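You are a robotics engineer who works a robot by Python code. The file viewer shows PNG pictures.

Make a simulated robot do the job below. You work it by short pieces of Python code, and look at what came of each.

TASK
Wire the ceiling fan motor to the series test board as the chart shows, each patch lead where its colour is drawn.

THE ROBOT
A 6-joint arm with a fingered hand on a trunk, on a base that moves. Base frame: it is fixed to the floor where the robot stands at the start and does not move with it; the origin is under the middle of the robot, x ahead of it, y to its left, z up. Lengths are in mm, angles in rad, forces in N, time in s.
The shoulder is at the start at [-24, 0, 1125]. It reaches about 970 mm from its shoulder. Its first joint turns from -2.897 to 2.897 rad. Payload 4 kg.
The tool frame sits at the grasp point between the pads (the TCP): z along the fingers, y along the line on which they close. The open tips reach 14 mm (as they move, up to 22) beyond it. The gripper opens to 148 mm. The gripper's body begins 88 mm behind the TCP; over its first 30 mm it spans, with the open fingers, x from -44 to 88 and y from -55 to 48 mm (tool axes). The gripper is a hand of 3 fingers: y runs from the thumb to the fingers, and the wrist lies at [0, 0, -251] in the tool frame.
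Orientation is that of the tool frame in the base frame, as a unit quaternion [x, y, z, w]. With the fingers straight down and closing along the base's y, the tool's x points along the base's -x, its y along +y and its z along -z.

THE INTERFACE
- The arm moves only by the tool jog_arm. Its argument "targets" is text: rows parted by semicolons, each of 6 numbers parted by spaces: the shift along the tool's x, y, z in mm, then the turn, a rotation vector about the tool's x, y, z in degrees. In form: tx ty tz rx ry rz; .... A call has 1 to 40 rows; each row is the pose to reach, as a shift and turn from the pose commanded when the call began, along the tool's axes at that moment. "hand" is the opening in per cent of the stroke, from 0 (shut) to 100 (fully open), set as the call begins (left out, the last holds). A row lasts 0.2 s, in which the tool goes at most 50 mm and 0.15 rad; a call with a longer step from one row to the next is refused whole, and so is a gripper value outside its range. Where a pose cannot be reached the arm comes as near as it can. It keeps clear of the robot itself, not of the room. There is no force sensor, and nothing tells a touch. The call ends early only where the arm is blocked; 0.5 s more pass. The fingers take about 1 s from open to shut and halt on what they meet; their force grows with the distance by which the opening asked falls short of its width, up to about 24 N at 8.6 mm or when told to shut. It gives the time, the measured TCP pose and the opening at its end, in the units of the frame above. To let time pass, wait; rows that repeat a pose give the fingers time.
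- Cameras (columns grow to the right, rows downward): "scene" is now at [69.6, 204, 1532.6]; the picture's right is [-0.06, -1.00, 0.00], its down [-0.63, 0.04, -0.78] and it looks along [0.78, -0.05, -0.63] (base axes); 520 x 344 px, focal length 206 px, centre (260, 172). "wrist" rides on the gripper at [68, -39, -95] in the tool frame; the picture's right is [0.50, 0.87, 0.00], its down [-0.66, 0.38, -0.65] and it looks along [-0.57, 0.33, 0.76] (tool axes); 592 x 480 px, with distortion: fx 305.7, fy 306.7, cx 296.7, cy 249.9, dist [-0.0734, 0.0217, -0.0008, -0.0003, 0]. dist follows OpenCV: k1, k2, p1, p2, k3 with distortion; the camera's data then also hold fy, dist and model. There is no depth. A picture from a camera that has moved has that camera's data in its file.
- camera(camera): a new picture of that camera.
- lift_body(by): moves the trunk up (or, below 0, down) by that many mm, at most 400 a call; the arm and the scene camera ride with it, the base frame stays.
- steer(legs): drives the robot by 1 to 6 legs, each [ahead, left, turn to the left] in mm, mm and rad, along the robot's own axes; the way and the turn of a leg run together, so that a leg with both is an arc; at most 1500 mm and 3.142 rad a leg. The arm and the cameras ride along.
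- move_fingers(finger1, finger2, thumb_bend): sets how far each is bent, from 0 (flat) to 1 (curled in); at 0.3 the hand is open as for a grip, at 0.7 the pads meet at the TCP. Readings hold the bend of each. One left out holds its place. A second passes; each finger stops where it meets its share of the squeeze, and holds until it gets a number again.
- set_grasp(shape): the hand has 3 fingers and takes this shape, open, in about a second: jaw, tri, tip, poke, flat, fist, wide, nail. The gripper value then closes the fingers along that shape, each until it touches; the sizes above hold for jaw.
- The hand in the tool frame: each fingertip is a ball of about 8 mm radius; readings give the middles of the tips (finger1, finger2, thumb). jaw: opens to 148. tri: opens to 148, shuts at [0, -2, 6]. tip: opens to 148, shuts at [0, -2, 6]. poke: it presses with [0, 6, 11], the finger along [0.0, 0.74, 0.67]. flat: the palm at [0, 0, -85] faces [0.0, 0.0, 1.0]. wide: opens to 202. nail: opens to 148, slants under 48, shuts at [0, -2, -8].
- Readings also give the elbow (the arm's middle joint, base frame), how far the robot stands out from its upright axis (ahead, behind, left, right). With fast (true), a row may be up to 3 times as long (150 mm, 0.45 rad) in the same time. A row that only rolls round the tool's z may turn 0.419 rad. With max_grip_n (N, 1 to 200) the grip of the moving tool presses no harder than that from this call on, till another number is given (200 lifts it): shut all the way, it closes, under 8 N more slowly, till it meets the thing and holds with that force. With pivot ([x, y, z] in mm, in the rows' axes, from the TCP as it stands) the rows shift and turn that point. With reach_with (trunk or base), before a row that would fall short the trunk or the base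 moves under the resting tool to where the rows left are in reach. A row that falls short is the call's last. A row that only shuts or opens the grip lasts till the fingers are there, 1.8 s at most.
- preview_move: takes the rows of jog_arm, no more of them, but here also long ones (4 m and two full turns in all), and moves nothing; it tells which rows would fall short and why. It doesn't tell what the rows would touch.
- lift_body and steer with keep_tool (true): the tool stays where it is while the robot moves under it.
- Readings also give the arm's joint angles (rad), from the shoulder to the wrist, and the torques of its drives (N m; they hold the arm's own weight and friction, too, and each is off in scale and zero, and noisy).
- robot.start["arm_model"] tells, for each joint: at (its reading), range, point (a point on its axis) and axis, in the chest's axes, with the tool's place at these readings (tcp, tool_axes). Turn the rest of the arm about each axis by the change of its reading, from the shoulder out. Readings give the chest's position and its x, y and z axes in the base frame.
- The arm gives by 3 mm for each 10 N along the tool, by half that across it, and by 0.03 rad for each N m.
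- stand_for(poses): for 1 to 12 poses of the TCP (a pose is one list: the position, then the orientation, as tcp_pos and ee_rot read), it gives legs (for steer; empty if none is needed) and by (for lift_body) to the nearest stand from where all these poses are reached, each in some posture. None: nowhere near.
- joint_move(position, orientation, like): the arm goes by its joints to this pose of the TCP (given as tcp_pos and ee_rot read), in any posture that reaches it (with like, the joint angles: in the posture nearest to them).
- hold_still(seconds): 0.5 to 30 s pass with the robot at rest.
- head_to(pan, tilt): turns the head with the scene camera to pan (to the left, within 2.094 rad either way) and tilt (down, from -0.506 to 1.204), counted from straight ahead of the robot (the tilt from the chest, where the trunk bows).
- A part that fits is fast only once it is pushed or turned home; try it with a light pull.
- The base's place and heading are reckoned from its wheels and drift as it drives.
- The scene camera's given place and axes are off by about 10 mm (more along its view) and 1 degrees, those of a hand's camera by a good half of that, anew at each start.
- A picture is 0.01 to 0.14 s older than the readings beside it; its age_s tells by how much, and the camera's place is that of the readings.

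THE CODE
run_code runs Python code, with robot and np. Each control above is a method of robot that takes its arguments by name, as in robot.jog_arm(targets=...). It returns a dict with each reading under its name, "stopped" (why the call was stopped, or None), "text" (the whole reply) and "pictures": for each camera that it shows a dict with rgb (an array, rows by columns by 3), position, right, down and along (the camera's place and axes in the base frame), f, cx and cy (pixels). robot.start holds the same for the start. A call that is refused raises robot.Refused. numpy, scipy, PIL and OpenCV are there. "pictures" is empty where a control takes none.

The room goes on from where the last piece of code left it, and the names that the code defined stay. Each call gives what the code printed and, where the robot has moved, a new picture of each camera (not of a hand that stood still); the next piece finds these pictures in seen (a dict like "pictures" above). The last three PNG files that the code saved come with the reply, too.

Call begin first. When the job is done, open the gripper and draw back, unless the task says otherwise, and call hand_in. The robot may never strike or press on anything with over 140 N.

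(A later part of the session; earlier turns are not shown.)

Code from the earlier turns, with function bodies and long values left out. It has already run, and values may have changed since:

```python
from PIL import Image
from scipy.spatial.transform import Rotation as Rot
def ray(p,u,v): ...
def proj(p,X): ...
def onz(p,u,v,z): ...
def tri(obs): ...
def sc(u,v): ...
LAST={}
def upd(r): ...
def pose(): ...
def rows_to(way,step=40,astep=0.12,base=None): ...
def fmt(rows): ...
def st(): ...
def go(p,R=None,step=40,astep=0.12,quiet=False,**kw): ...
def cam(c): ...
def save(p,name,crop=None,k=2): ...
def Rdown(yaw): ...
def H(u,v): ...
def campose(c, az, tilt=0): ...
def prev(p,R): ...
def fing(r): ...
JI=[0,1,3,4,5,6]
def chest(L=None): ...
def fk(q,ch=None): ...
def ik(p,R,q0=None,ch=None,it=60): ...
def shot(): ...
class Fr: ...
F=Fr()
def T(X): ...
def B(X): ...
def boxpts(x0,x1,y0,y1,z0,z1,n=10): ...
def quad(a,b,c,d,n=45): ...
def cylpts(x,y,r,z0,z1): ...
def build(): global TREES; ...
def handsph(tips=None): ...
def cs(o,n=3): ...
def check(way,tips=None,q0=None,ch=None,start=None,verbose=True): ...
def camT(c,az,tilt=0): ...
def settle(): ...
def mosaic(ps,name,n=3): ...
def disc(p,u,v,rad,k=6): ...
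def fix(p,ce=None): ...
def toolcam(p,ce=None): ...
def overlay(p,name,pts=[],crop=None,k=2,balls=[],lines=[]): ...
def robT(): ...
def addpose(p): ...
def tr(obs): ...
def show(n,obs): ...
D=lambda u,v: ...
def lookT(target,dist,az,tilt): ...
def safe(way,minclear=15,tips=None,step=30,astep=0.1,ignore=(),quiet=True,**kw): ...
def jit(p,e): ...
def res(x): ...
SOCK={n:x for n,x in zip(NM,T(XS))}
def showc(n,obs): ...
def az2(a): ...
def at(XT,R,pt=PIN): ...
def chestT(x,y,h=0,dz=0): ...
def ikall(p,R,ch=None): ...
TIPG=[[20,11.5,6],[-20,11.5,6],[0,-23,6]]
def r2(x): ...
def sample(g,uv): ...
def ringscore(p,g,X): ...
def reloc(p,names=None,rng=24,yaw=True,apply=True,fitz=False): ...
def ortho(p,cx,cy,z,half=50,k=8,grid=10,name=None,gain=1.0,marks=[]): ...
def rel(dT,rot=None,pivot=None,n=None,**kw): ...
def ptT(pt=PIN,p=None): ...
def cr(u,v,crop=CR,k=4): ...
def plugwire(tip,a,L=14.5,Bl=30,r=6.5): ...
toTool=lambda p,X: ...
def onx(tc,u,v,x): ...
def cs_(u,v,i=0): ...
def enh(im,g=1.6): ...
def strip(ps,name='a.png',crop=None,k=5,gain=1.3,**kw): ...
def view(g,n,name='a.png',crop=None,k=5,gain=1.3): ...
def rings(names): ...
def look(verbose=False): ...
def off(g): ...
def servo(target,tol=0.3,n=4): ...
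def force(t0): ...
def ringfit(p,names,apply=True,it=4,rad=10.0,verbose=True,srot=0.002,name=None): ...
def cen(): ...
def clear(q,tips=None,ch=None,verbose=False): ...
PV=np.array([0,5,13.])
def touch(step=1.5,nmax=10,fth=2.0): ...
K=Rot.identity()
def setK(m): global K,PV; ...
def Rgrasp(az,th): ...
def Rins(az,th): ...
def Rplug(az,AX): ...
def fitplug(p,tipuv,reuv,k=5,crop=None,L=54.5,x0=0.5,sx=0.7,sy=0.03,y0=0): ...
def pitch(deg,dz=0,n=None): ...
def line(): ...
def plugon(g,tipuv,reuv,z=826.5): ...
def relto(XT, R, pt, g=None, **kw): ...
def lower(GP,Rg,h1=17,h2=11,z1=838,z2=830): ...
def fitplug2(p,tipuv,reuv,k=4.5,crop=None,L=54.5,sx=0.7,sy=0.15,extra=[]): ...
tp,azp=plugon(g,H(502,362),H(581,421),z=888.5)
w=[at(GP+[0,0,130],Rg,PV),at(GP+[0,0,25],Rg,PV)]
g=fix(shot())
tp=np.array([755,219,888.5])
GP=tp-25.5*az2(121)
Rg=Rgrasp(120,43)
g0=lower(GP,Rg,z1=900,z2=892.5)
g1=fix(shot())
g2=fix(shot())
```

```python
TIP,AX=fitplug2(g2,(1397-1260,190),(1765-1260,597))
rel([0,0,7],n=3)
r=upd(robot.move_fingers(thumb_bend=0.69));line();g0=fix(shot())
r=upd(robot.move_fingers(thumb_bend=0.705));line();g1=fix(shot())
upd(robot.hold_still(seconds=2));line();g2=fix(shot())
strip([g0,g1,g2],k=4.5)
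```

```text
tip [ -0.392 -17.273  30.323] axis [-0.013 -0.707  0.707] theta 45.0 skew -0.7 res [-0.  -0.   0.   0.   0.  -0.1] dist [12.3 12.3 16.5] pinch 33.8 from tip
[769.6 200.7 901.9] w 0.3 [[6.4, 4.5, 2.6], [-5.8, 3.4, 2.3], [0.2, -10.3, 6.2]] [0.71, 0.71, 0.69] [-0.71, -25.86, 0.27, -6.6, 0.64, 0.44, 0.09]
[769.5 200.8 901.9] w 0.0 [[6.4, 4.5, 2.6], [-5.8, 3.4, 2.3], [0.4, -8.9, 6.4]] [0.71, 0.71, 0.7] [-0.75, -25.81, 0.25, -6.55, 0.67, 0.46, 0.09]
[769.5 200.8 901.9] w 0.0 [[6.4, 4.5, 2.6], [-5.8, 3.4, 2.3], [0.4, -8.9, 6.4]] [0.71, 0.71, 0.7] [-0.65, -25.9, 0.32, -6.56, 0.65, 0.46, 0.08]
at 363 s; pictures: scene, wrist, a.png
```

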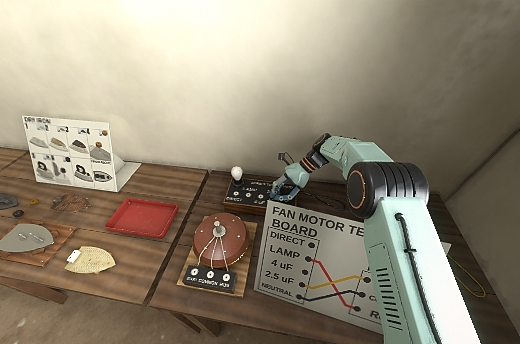

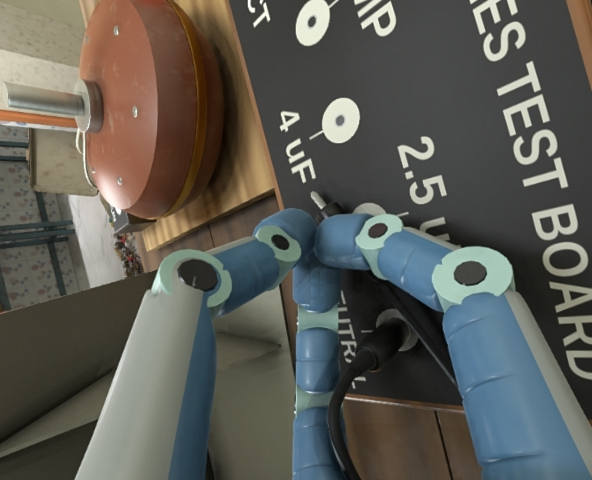

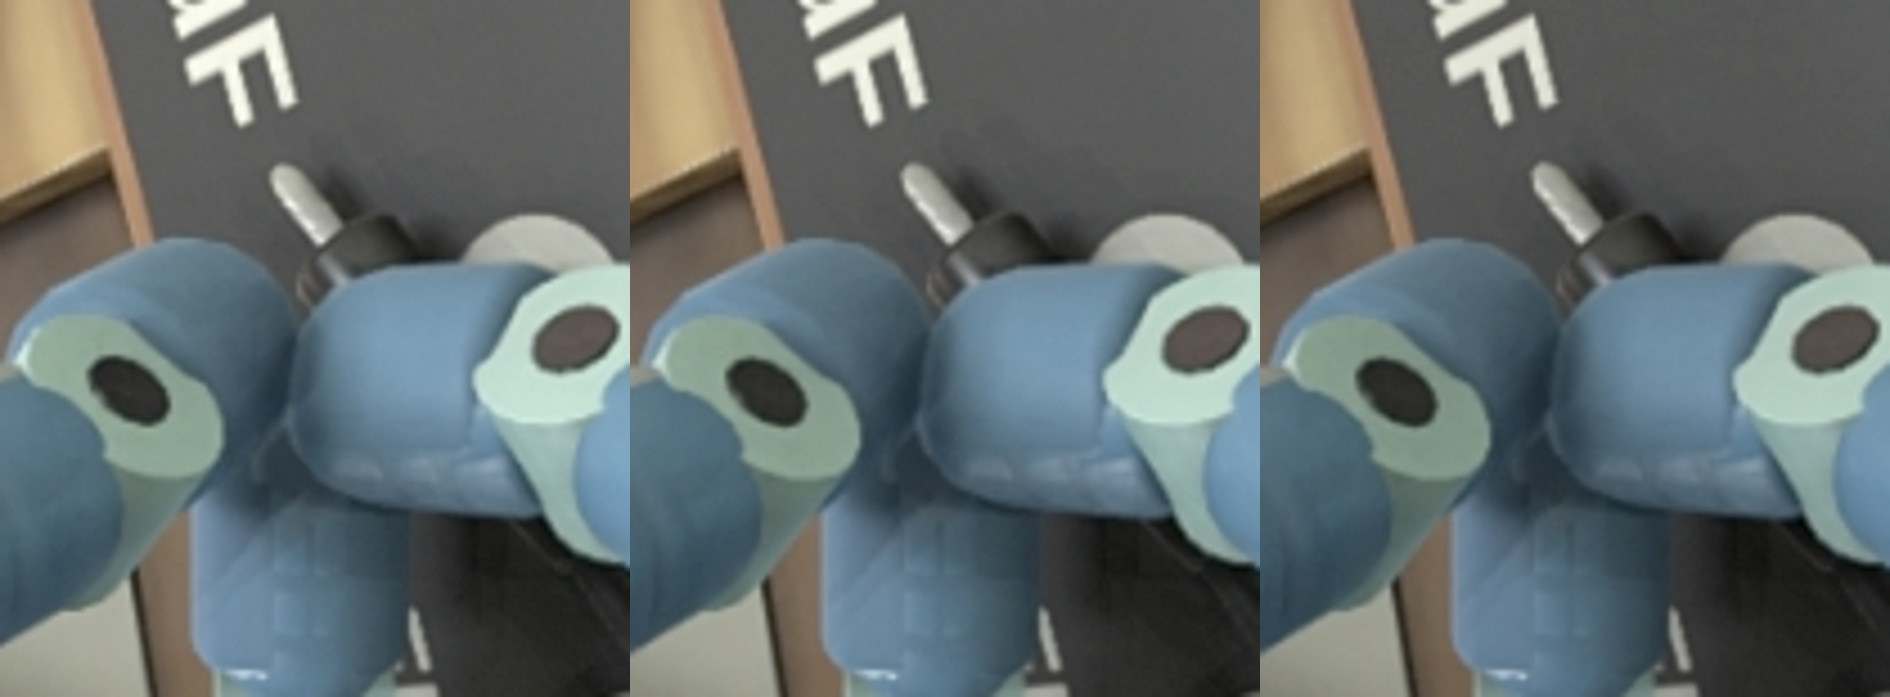

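```python
upd(robot.jog_arm(targets='0 0 0 0 0 0',hand=24));settle();g=fix(shot());ringfit(g,['4uF','LAMP']);line();save(g,'a.png',crop=(250,155,410,330),k=6)
```

```text
ringfit n 107 shift [ 0.52  0.13 -0.78] rot [-0.04  0.01 -0.  ] med 0.23 px
[769.  200.6 902.7] w 34.7 [[21.6, 13.1, 5.9], [-22.3, 13.0, 5.9], [0.1, -26.2, 6.1]] [0.61, 0.6, 0.61] [-0.57, -25.84, 0.29, -6.55, 0.65, 0.47, 0.1]
at 364 s; pictures: scene, wrist, a.png
```

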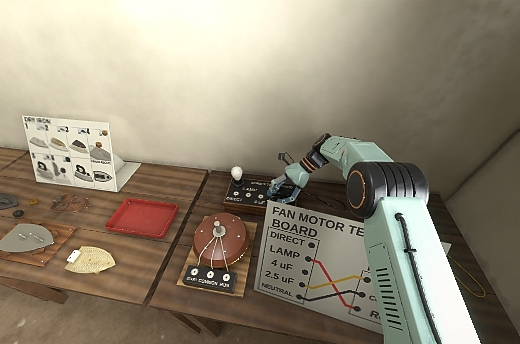

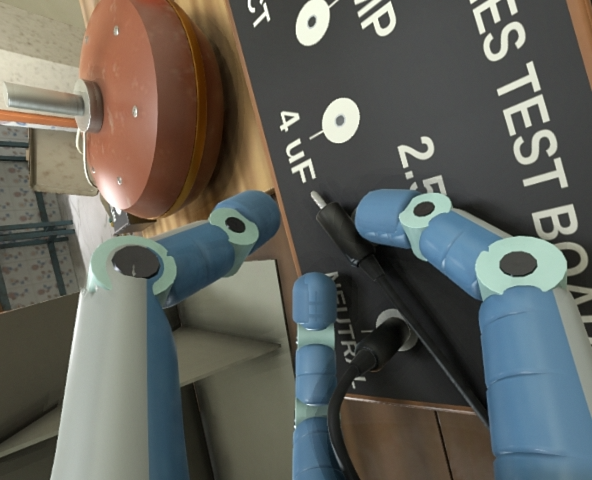

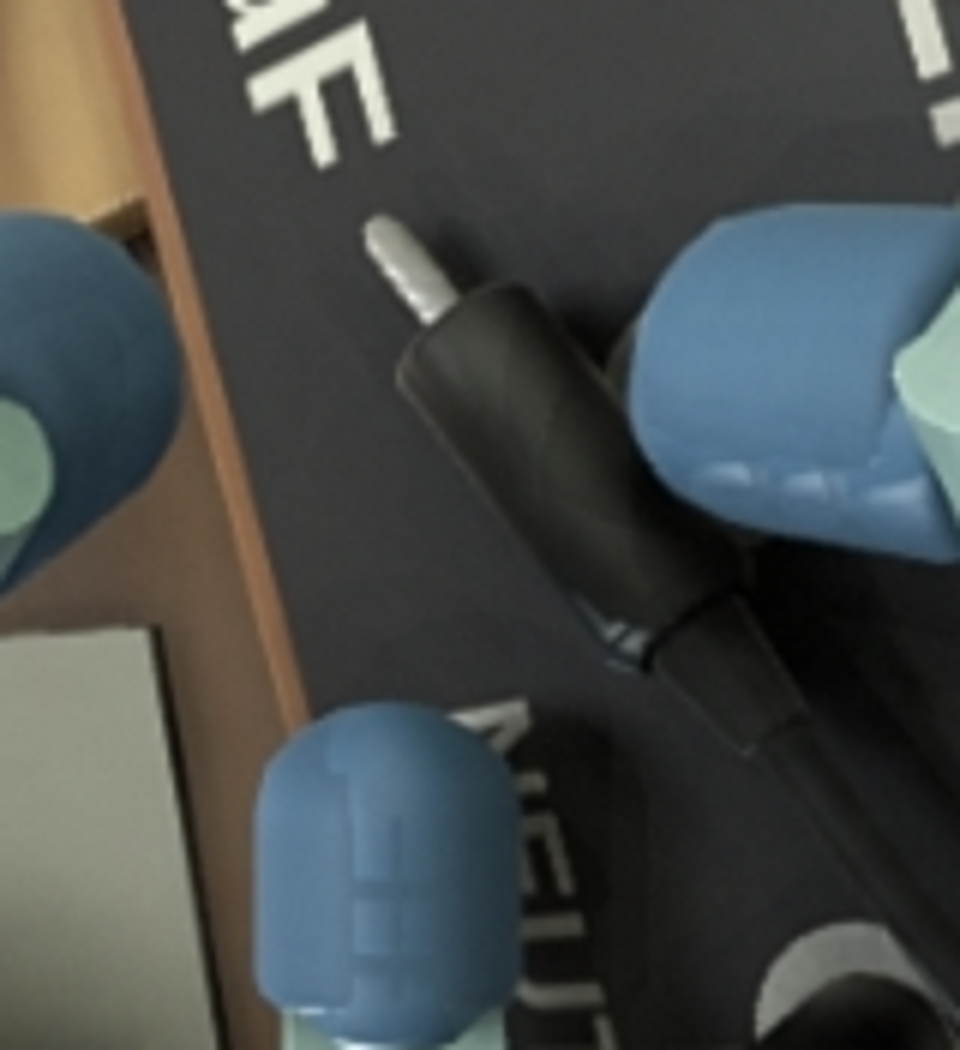

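```python
C2=(250,155,410,330)
tp=T(onz(g,*cr(373,217,C2,6),887+F.t[2]));re=T(onz(g,*cr(780,737,C2,6),892+F.t[2]));azp=np.degrees(np.arctan2(*(tp-re)[1::-1]));print(tp,re,np.linalg.norm(tp-re),azp)
GP=tp-27.5*az2(azp);Rg=Rgrasp(azp,43)
g0=lower(GP,Rg,z1=898,z2=892.5)
upd(robot.jog_arm(targets='0 0 0 0 0 0',max_grip_n=20))
r=upd(robot.move_fingers(finger1=0.8,finger2=0.8));line();g1=fix(shot())
rel([0,0,15],n=3);upd(robot.hold_still(seconds=3));line();g2=fix(shot())
strip([g0,g1,g2],k=4.5)
```

```text
[757.601 223.669 887.   ] [783.608 176.712 892.   ] 53.910673364062454 118.97917553286919
[770.041 198.75  893.141]
[772.  200.1 890.5] [-0.1  0.3 -0.4] df 0.0
[769.9 199.6 889.8] [-0.1  0.4 -0.5] df 0.0
[772.3 199.7 888.7] [-0.1  0.3 -0.4] df 0.0
[771.6 201.1 888. ] [0.1 0.3 0.5] df 0.0
[770.5 200.2 887.6] [ 0.2 -0.   2.7] df 1.0
[770.5 200.2 887.6] w 16.0 [[13.8, 6.9, 6.3], [-13.9, 7.5, 6.3], [0.2, -15.3, 5.6]] [0.66, 0.66, 0.66] [-0.73, -23.65, 0.27, -5.87, 0.26, 0.12, 0.05]
[771.24  199.589 886.436]
[771.4 199.6 886.6] w 8.0 [[12.2, 3.3, 3.2], [-11.2, 3.2, 3.6], [0.2, -15.3, 5.6]] [0.69, 0.69, 0.66] [-0.79, -26.09, 0.27, -6.51, 0.68, 0.46, 0.08]
[771.1 202.1 901.3] w 8.0 [[12.2, 3.3, 3.2], [-11.2, 3.2, 3.6], [0.2, -15.3, 5.6]] [0.69, 0.69, 0.66] [-0.67, -25.89, 0.26, -6.61, 0.69, 0.47, 0.08]
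at 375 s; pictures: scene, wrist, a.png
```

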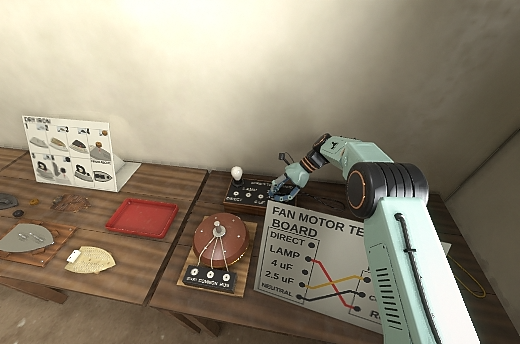

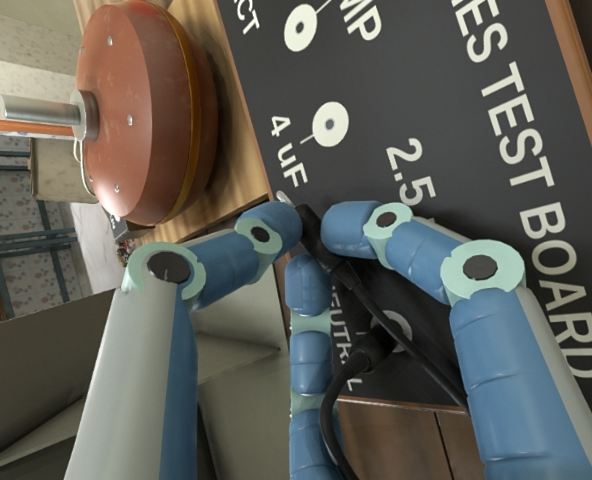

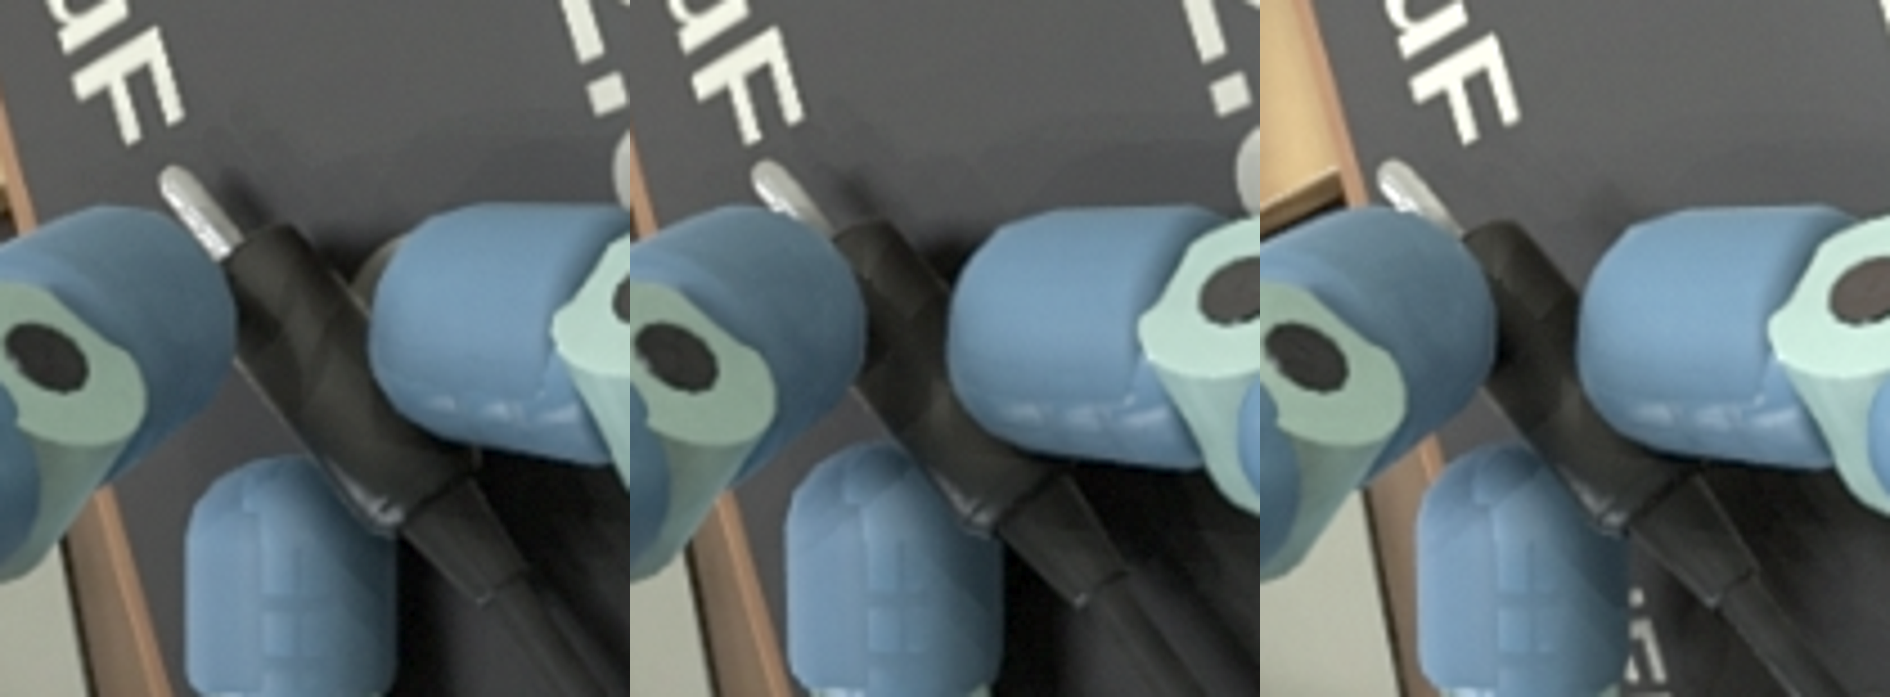

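```python
TIP,AX=fitplug2(g2,(1385-1260,162),(1738-1260,588))
def held():
    t=K.apply(np.array(LAST['fingertips']));t=np.delete(t,np.argmin(t[:,1]),0);return np.linalg.norm(t[0]-t[1])
def carry(way,seg=60,aseg=0.4,minclear=15,ignore=(),hmin=19):
    e,o,q=check(way);o=[x for x in o if (x[1],x[2]) not in ignore]
    if e>2 or o[0][0]<minclear: raise RuntimeError('unsafe')
    GS=[];pp,RR=pose()
    for p,R in way:
        dv=(RR.inv()*R).as_rotvec();n=max(1,int(np.ceil(np.linalg.norm(p-pp)/seg)),int(np.ceil(np.linalg.norm(dv)/aseg)))
        for i in range(1,n+1):
            r=go(pp+(p-pp)*i/n,RR*Rot.from_rotvec(dv*i/n),step=15,astep=0.07,quiet=True);GS.append(fix(shot()));print(ptT(TIP).round(),'%.1f'%held(),end=' | ')
            if r['stopped'] or held()<hmin: print('LOST/STOP');return GS
        pp,RR=p,R
    print();return GS
def sheet(GS,name='a.png',crop=(230,140,430,360),k=1.9,n=5):
    ims=[enh(overlay(p,None,crop=crop,k=k),1.3) for p in GS]
    while len(ims)%n: ims.append(np.zeros_like(ims[0]))
    Image.fromarray(np.vstack([np.hstack(ims[i:i+n]) for i in range(0,len(ims),n)])).save(name)
w=[at([760,225,960],pose()[1],TIP),at([755,230,975],Rplug(-61,AX),TIP)]
GS=carry(w,ignore=[('fing','plugN'),('fing','board')]);sheet(GS)
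```

```text
tip [  1.672 -19.733  30.686] axis [ 0.032 -0.703  0.711] theta 44.7 skew 1.8 res [ 0.   0.  -0.  -0.  -0.   0.2] dist [12.  12.1 14.5] pinch 35.6 from tip
ikerr 0.0 q [-0.77  0.86  1.07 -0.83  1.47  2.08] fing-plugN:12 hand-backwall:34 arm-backwall:34 fing-board:46
[761. 222. 960.] 23.4 | [754. 233. 956.] 23.4 | [755. 233. 960.] 23.4 | [756. 231. 964.] 23.8 | [753. 231. 975.] 22.0 |
at 384 s; pictures: scene, wrist, a.png
```

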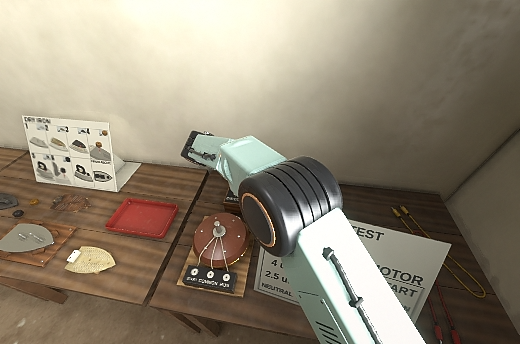

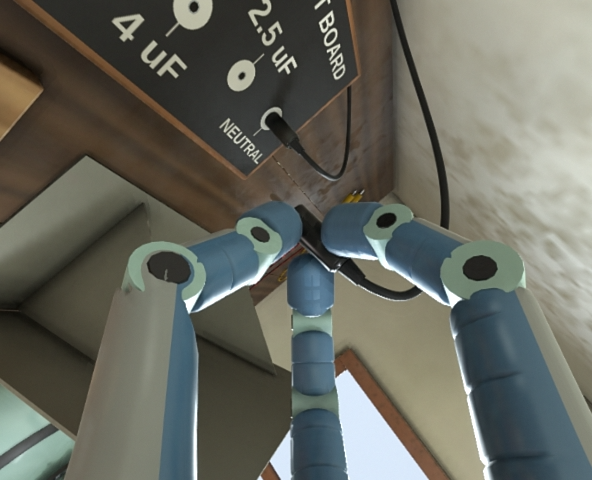

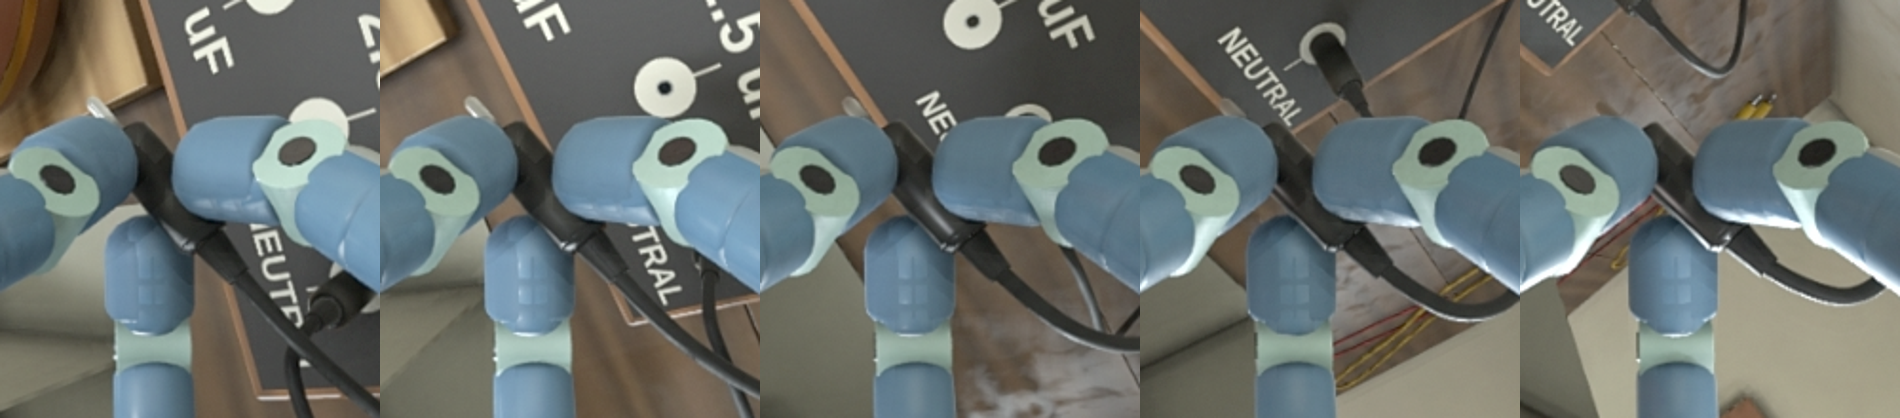

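```python
line();g=fix(shot());strip([GS[2],GS[3],g],k=4.5);save(g,'b.png')
```

```text
[ 755.6  225.  1005.1] w 8.4 [[11.8, 4.1, 4.3], [-10.2, 3.7, 3.8], [0.2, -15.3, 5.6]] [0.69, 0.69, 0.66] [-2.35, -24.25, 0.3, -7.16, -0.76, 0.48, 0.15]
at 384 s; pictures: a.png, b.png
```

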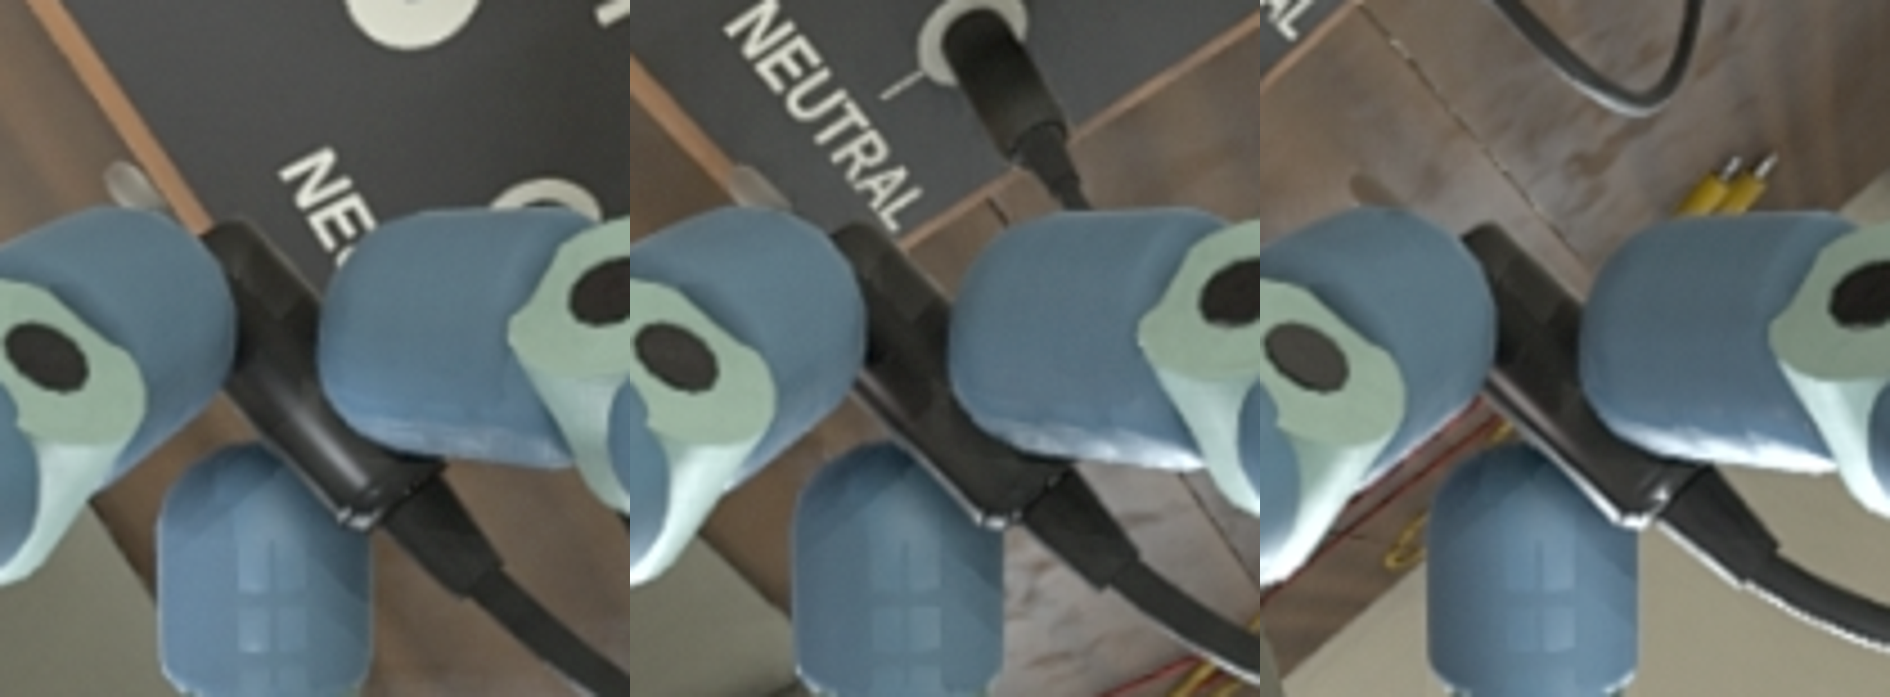

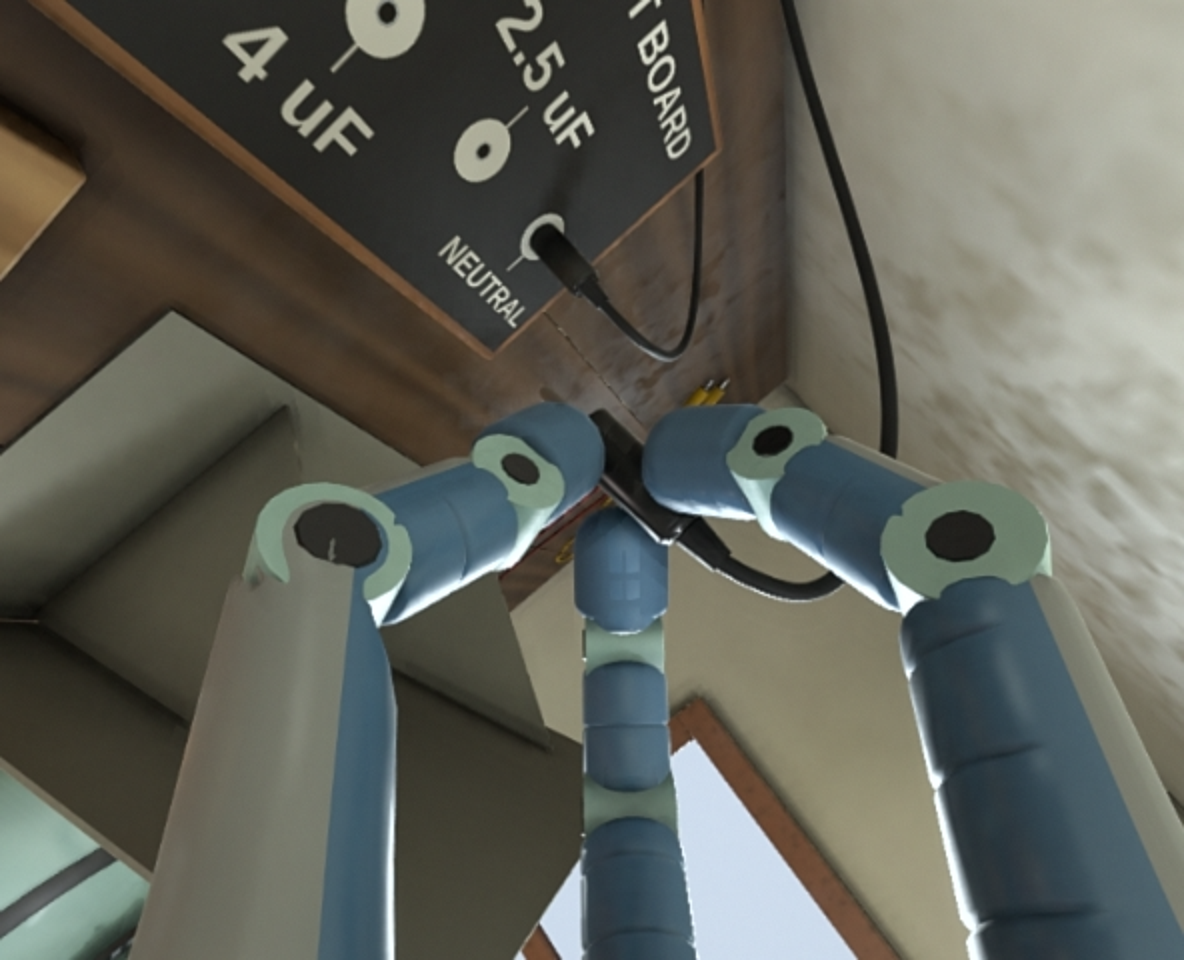

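```python
TIP,AX=fitplug2(g,(1353-1260,177),(1762-1260,567))
def steerto(x,y,hd,keep=False):
    (cx,cy),ch=robT();d=Rot.from_euler('z',-ch,degrees=True).apply([x-cx,y-cy,0]);legs=[[float(d[0]),float(d[1]),0]]
    if abs(hd-ch)>1: legs.append([0,0,float(np.radians(hd-ch))])
    r=upd(robot.steer(legs=legs,keep_tool=keep));print(robT(),r['stopped']);return r
q=np.array(LAST['joint angles'])
for bx,by,hd in[(210,50,0),(200,150,0),(190,250,0),(190,250,10)]:
    q,e=ik(*pose(),q,chestT(bx,by,hd));print(round(e,2),q[JI].round(2),cs(clear(q,ch=chestT(bx,by,hd))))
steerto(190,250,0,keep=True);line();print(held());g=fix(shot());h=cam('scene');save(h,'b.png',crop=(120,60,400,330),k=4);strip([GS[-1],g],k=4.5)
```

```text
tip [  0.148 -22.344  27.818] axis [-0.016 -0.795  0.607] theta 52.6 skew -0.9 res [-0.  -0.   0.   0.   0.  -0.1] dist [11.4 11.4 13.4] pinch 35.3 from tip
0.0 [-0.63  0.68  1.4  -0.89  1.27  2.11] hand-bulb:60 fing-bulb:93 fing-chart:93
0.0 [-0.47  0.57  1.6  -0.97  1.11  2.09] hand-bulb:60 fing-bulb:93 fing-chart:93
0.0 [-0.28  0.51  1.71 -1.05  0.96  2.04] hand-bulb:60 fing-bulb:93 fing-chart:93
0.0 [-0.11  0.5   1.7  -1.03  0.95  2.03] hand-bulb:60 fing-bulb:93 fing-chart:93
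(array([189.718, 243.98 ]), np.float64(0.3139641792687442)) None
[ 755.   223.2 1005.8] w 8.3 [[10.2, 4.4, 4.1], [-10.2, 3.7, 3.8], [0.2, -15.3, 5.6]] [0.69, 0.69, 0.66] [-0.34, -20.03, 0.33, -6.1, -0.61, 0.29, 0.11]
20.414210736641277
at 390 s; pictures: scene, wrist, b.png, a.png
```

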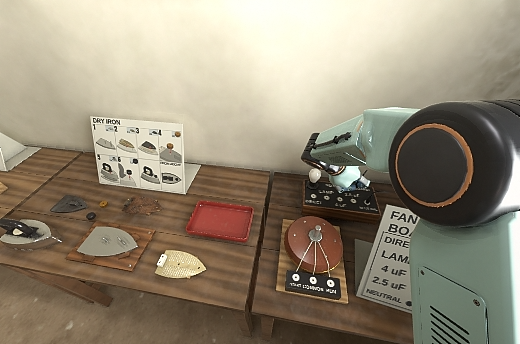

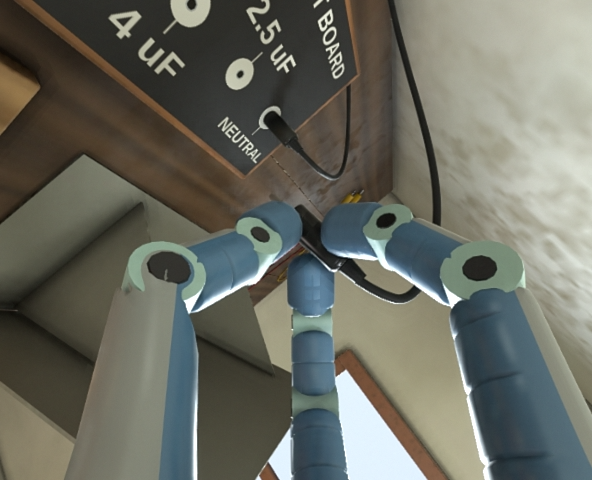

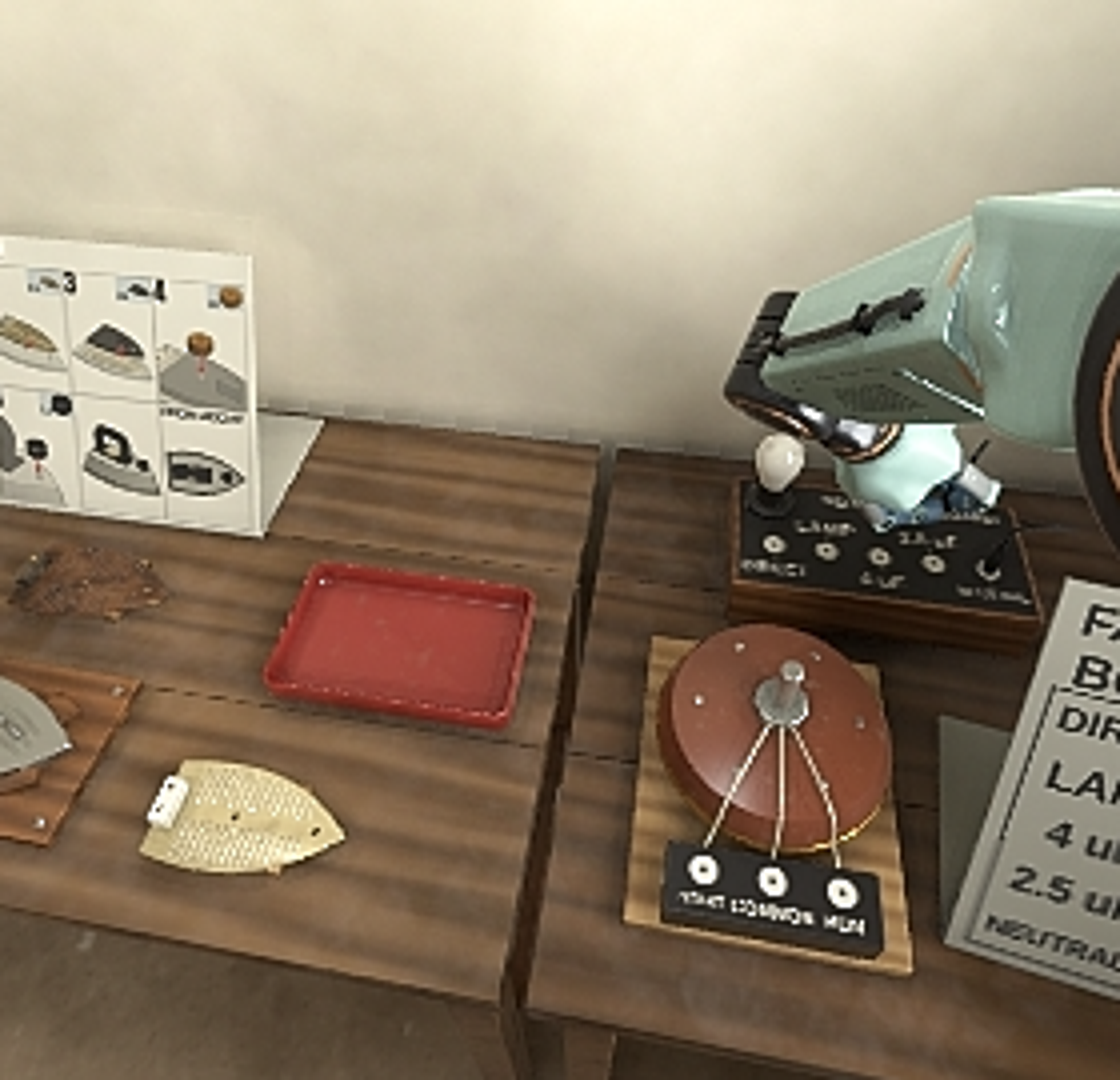

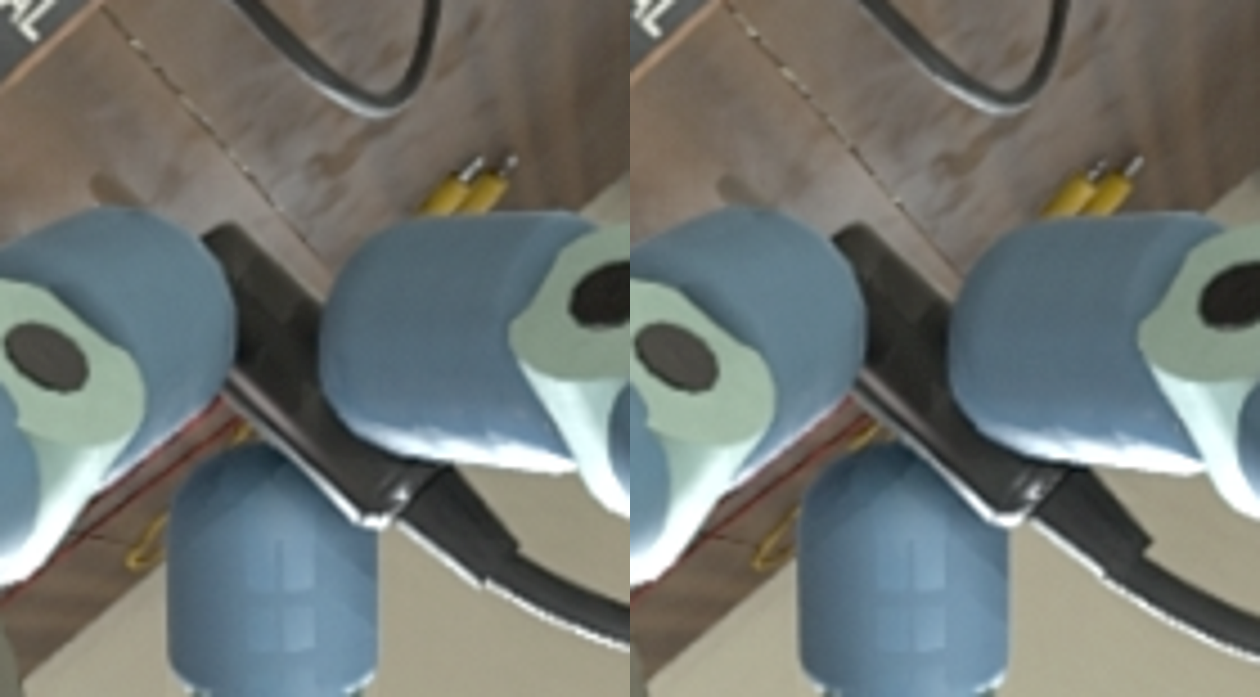

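```python
Ri=Rplug(-95,AX)
w=[at([690,260,1030],Rplug(-80,AX),TIP),at([560,280,1020],Ri,TIP),at([480,330,980],Ri,TIP),at(SOCK['COMMON']+[0,0,40],Ri,TIP)]
q=check(w+[at(SOCK['COMMON']+[0,0,-8],Ri,TIP)])[2];print(cs(clear(q),5))
GS=carry(w,seg=50,hmin=17,minclear=12);sheet(GS)
```

```text
ikerr 0.0 q [-0.76  0.7   1.98 -0.66  1.26  2.97] fing-motor:-0 hand-motor:12 fing-table:49 fing-chart:72
fing-motor:-0 hand-motor:12 fing-table:49 hand-table:85 arm-motor:140
ikerr 0.0 q [-0.77  0.59  1.99 -0.64  1.34  2.92] fing-motor:28 hand-motor:56 fing-chart:72 hand-bulb:77
[ 721.  247. 1004.] 20.4 | [ 691.  259. 1028.] 20.9 | [ 643.  267. 1028.] 20.9 | [ 605.  273. 1024.] 20.9 | [ 559.  280. 1018.] 20.9 | [ 534.  295. 1008.] 20.9 | [507. 314. 993.] 20.9 | [480. 331. 981.] 20.9 | [477. 343. 943.] 20.9 | [470. 353. 910.] 20.9 |
at 402 s; pictures: scene, wrist, a.png
```

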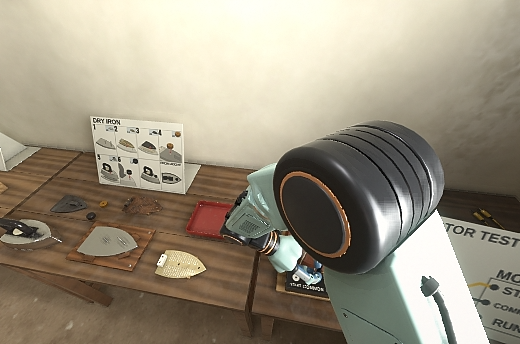

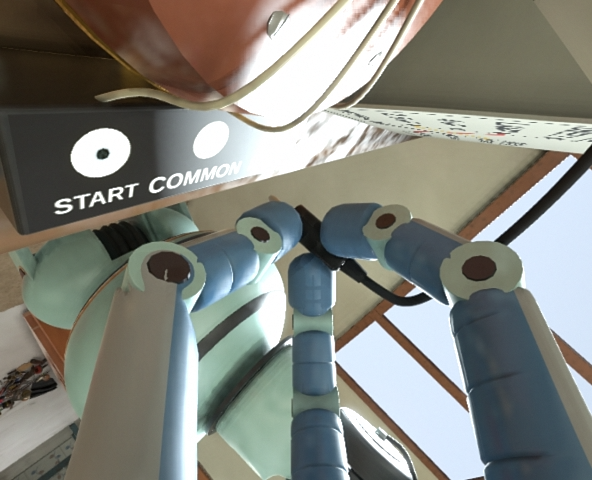

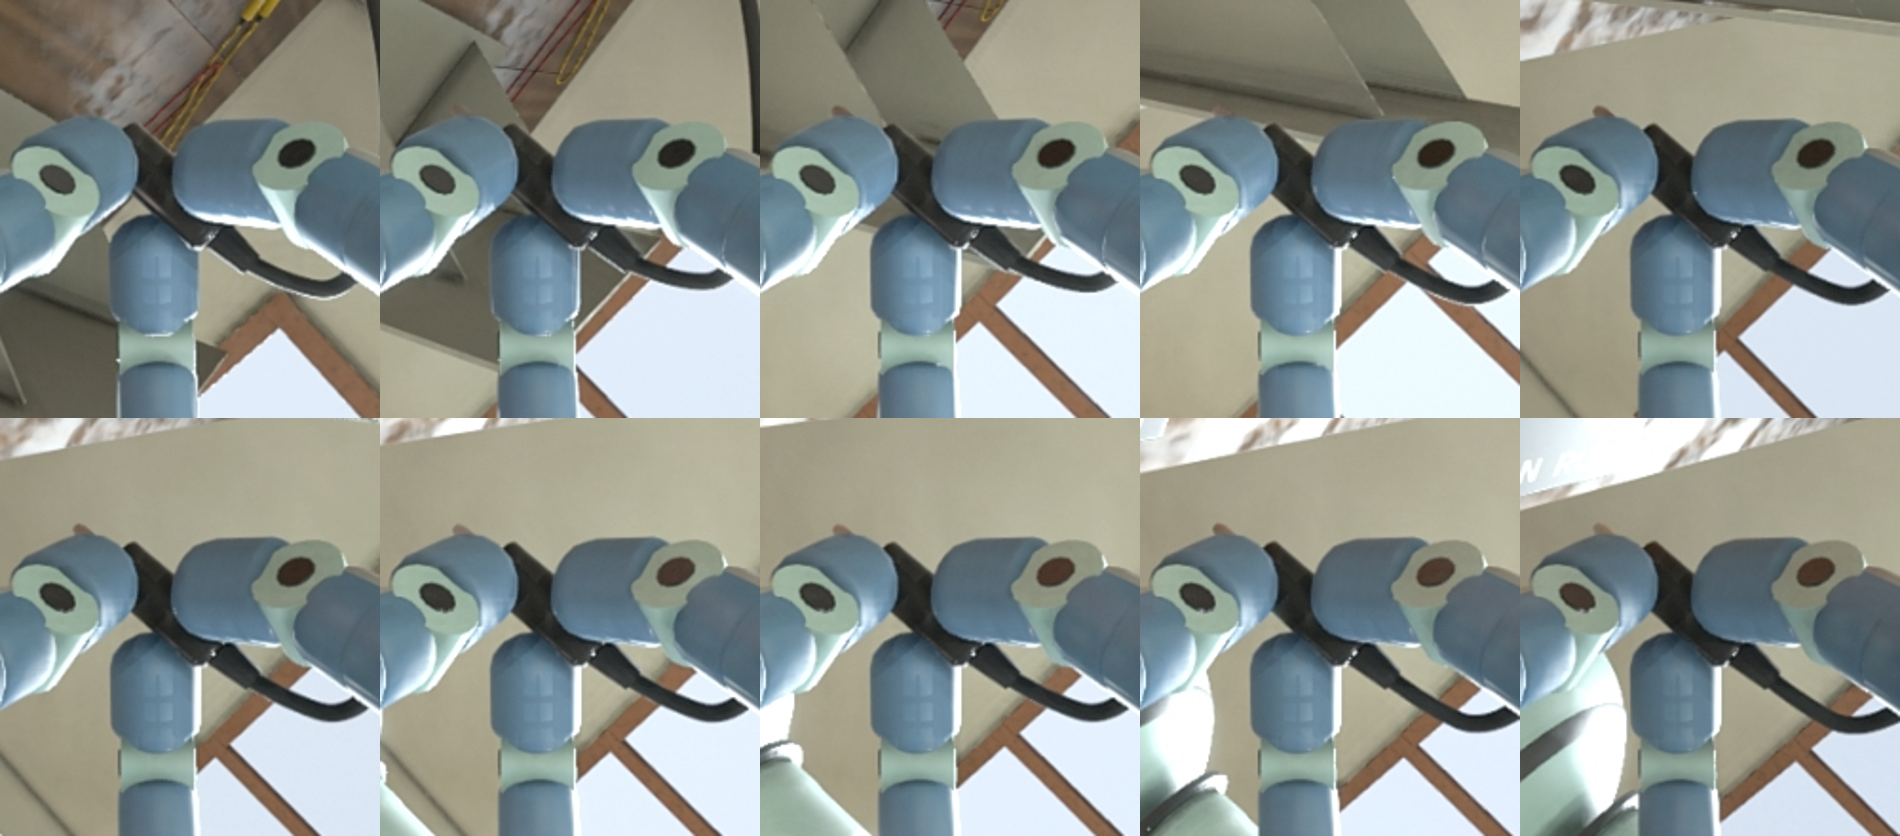

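```python
RN=['START','COMMON','RUN'];N_='COMMON'
g=fix(shot());ringfit(g,['START','COMMON']);print(off(g))
w=[at(SOCK[N_]+[0,0,30],Rplug(-45,AX),TIP)]
q=check(w+[at(SOCK[N_]+[0,0,-8],Rplug(-45,AX),TIP)])[2];print(cs(clear(q),5))
GS=carry(w,hmin=17,minclear=10);settle();g=fix(shot());ringfit(g,RN);print(off(g));save(g,'b.png');strip([g],k=7)
```

```text
ringfit n 120 shift [0.45 0.07 0.05] rot [0.05 0.04 0.03] med 0.23 px
[-1.159 -2.804 38.719]
ikerr 53.4 q [-0.98  0.59  2.47 -1.4   1.03  3.  ] fing-motor:2 fing-table:50 hand-motor:54 hand-table:75
fing-motor:2 fing-table:50 hand-motor:54 hand-table:75 fing-chart:138
ikerr 16.9 q [-0.99  0.46  2.49 -1.32  1.05  3.  ] fing-motor:29 hand-motor:58 fing-table:87 hand-table:120
Traceback (most recent call last):
  File "code95", line 6, in <module>
    GS=carry(w,hmin=17,minclear=10);settle();g=fix(shot());ringfit(g,RN);print(off(g));save(g,'b.png');strip([g],k=7)
  File "code91", line 7, in carry
    if e>2 or o[0][0]<minclear: raise RuntimeError('unsafe')
                                ^^^^^^^^^^^^^^^^^^^^^^^^^^^^
RuntimeError: unsafe
at 402 s; pictures: none, as the robot has not moved
```

```python
for bx,by,hd in[(100,200,0),(50,200,0),(0,200,0),(50,100,15),(0,300,0),(-50,250,0)]:
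  ch=chestT(bx,by,hd)
  for az in (-95,-45,-20):
    q,e=ik(*at(SOCK[N_]+[0,0,0],Rplug(az,AX),TIP),None,ch);print(bx,by,hd,az,round(e,1),q[JI].round(2))
```

```text
100 200 0 -95 0.0 [-0.71  0.83  1.61 -0.67  1.43  2.8 ]
100 200 0 -45 0.0 [-0.86  0.62  2.2  -1.37  1.05  2.9 ]
100 200 0 -20 25.5 [-0.82  0.55  2.47 -1.95  1.    3.  ]
50 200 0 -95 0.0 [-0.66  0.9   1.43 -0.7   1.49  2.7 ]
50 200 0 -45 0.0 [-0.78  0.65  2.08 -1.4   1.03  2.79]
50 200 0 -20 0.0 [-0.71  0.56  2.36 -2.    0.94  2.99]
0 200 0 -95 0.0 [-0.61  0.98  1.23 -0.72  1.56  2.59]
0 200 0 -45 0.0 [-0.7   0.69  1.96 -1.41  1.02  2.68]
0 200 0 -20 0.0 [-0.63  0.59  2.24 -2.02  0.88  2.89]
50 100 15 -95 0.0 [-0.53  1.06  1.04 -0.6   1.71  2.64]
50 100 15 -45 0.0 [-0.67  0.75  1.79 -1.18  1.13  2.62]
50 100 15 -20 0.0 [-0.65  0.63  2.11 -1.68  0.93  2.78]
0 300 0 -95 0.0 [-0.47  0.86  1.49 -0.82  1.39  2.61]
0 300 0 -45 0.0 [-0.51  0.61  2.15 -1.66  0.93  2.82]
0 300 0 -20 11.2 [-0.38  0.53  2.4  -2.35  0.89  3.  ]
-50 250 0 -95 0.0 [-0.5   1.02  1.13 -0.78  1.54  2.49]
-50 250 0 -45 0.0 [-0.55  0.69  1.92 -1.51  0.95  2.63]
-50 250 0 -20 0.0 [-0.45  0.59  2.19 -2.17  0.81  2.87]
at 402 s; pictures: none, as the robot has not moved
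```

```python
steerto(20,180,0,keep=True);print(held());g=fix(shot());reloc(g,['START','COMMON'],rng=9,yaw=False);ringfit(g,['START','COMMON']);print(off(g))
w=[at(SOCK[N_]+[0,0,30],Rplug(-45,AX),TIP)]
GS=carry(w,hmin=17,minclear=10);settle();g=fix(shot());ringfit(g,RN);print(off(g));save(g,'b.png');strip([g],k=7)
```

```text
(array([ 19.64 , 181.393]), np.float64(0.3139641792687442)) None
22.114700992778538
reloc ['START'] shift [1.26 0.02 0.  ] yaw 0.00 rms 0.00 px
ringfit n 120 shift [0.61 0.31 1.5 ] rot [-0.01  0.04 -0.03] med 0.22 px
[-1.625 -3.335 38.107]
ikerr 0.0 q [-0.76  0.61  1.98 -1.33  1.06  2.63] fing-motor:28 hand-motor:56 fing-table:87 hand-table:123
[471. 352. 906.] 22.1 | [472. 352. 902.] 22.1 | [473. 354. 902.] 22.1 | 
ringfit n 180 shift [-1.59 -0.67 -1.17] rot [ 0.11  0.02 -0.  ] med 0.31 px
[ 3.044 -2.062 31.715]
at 412 s; pictures: scene, wrist, b.png, a.png
```

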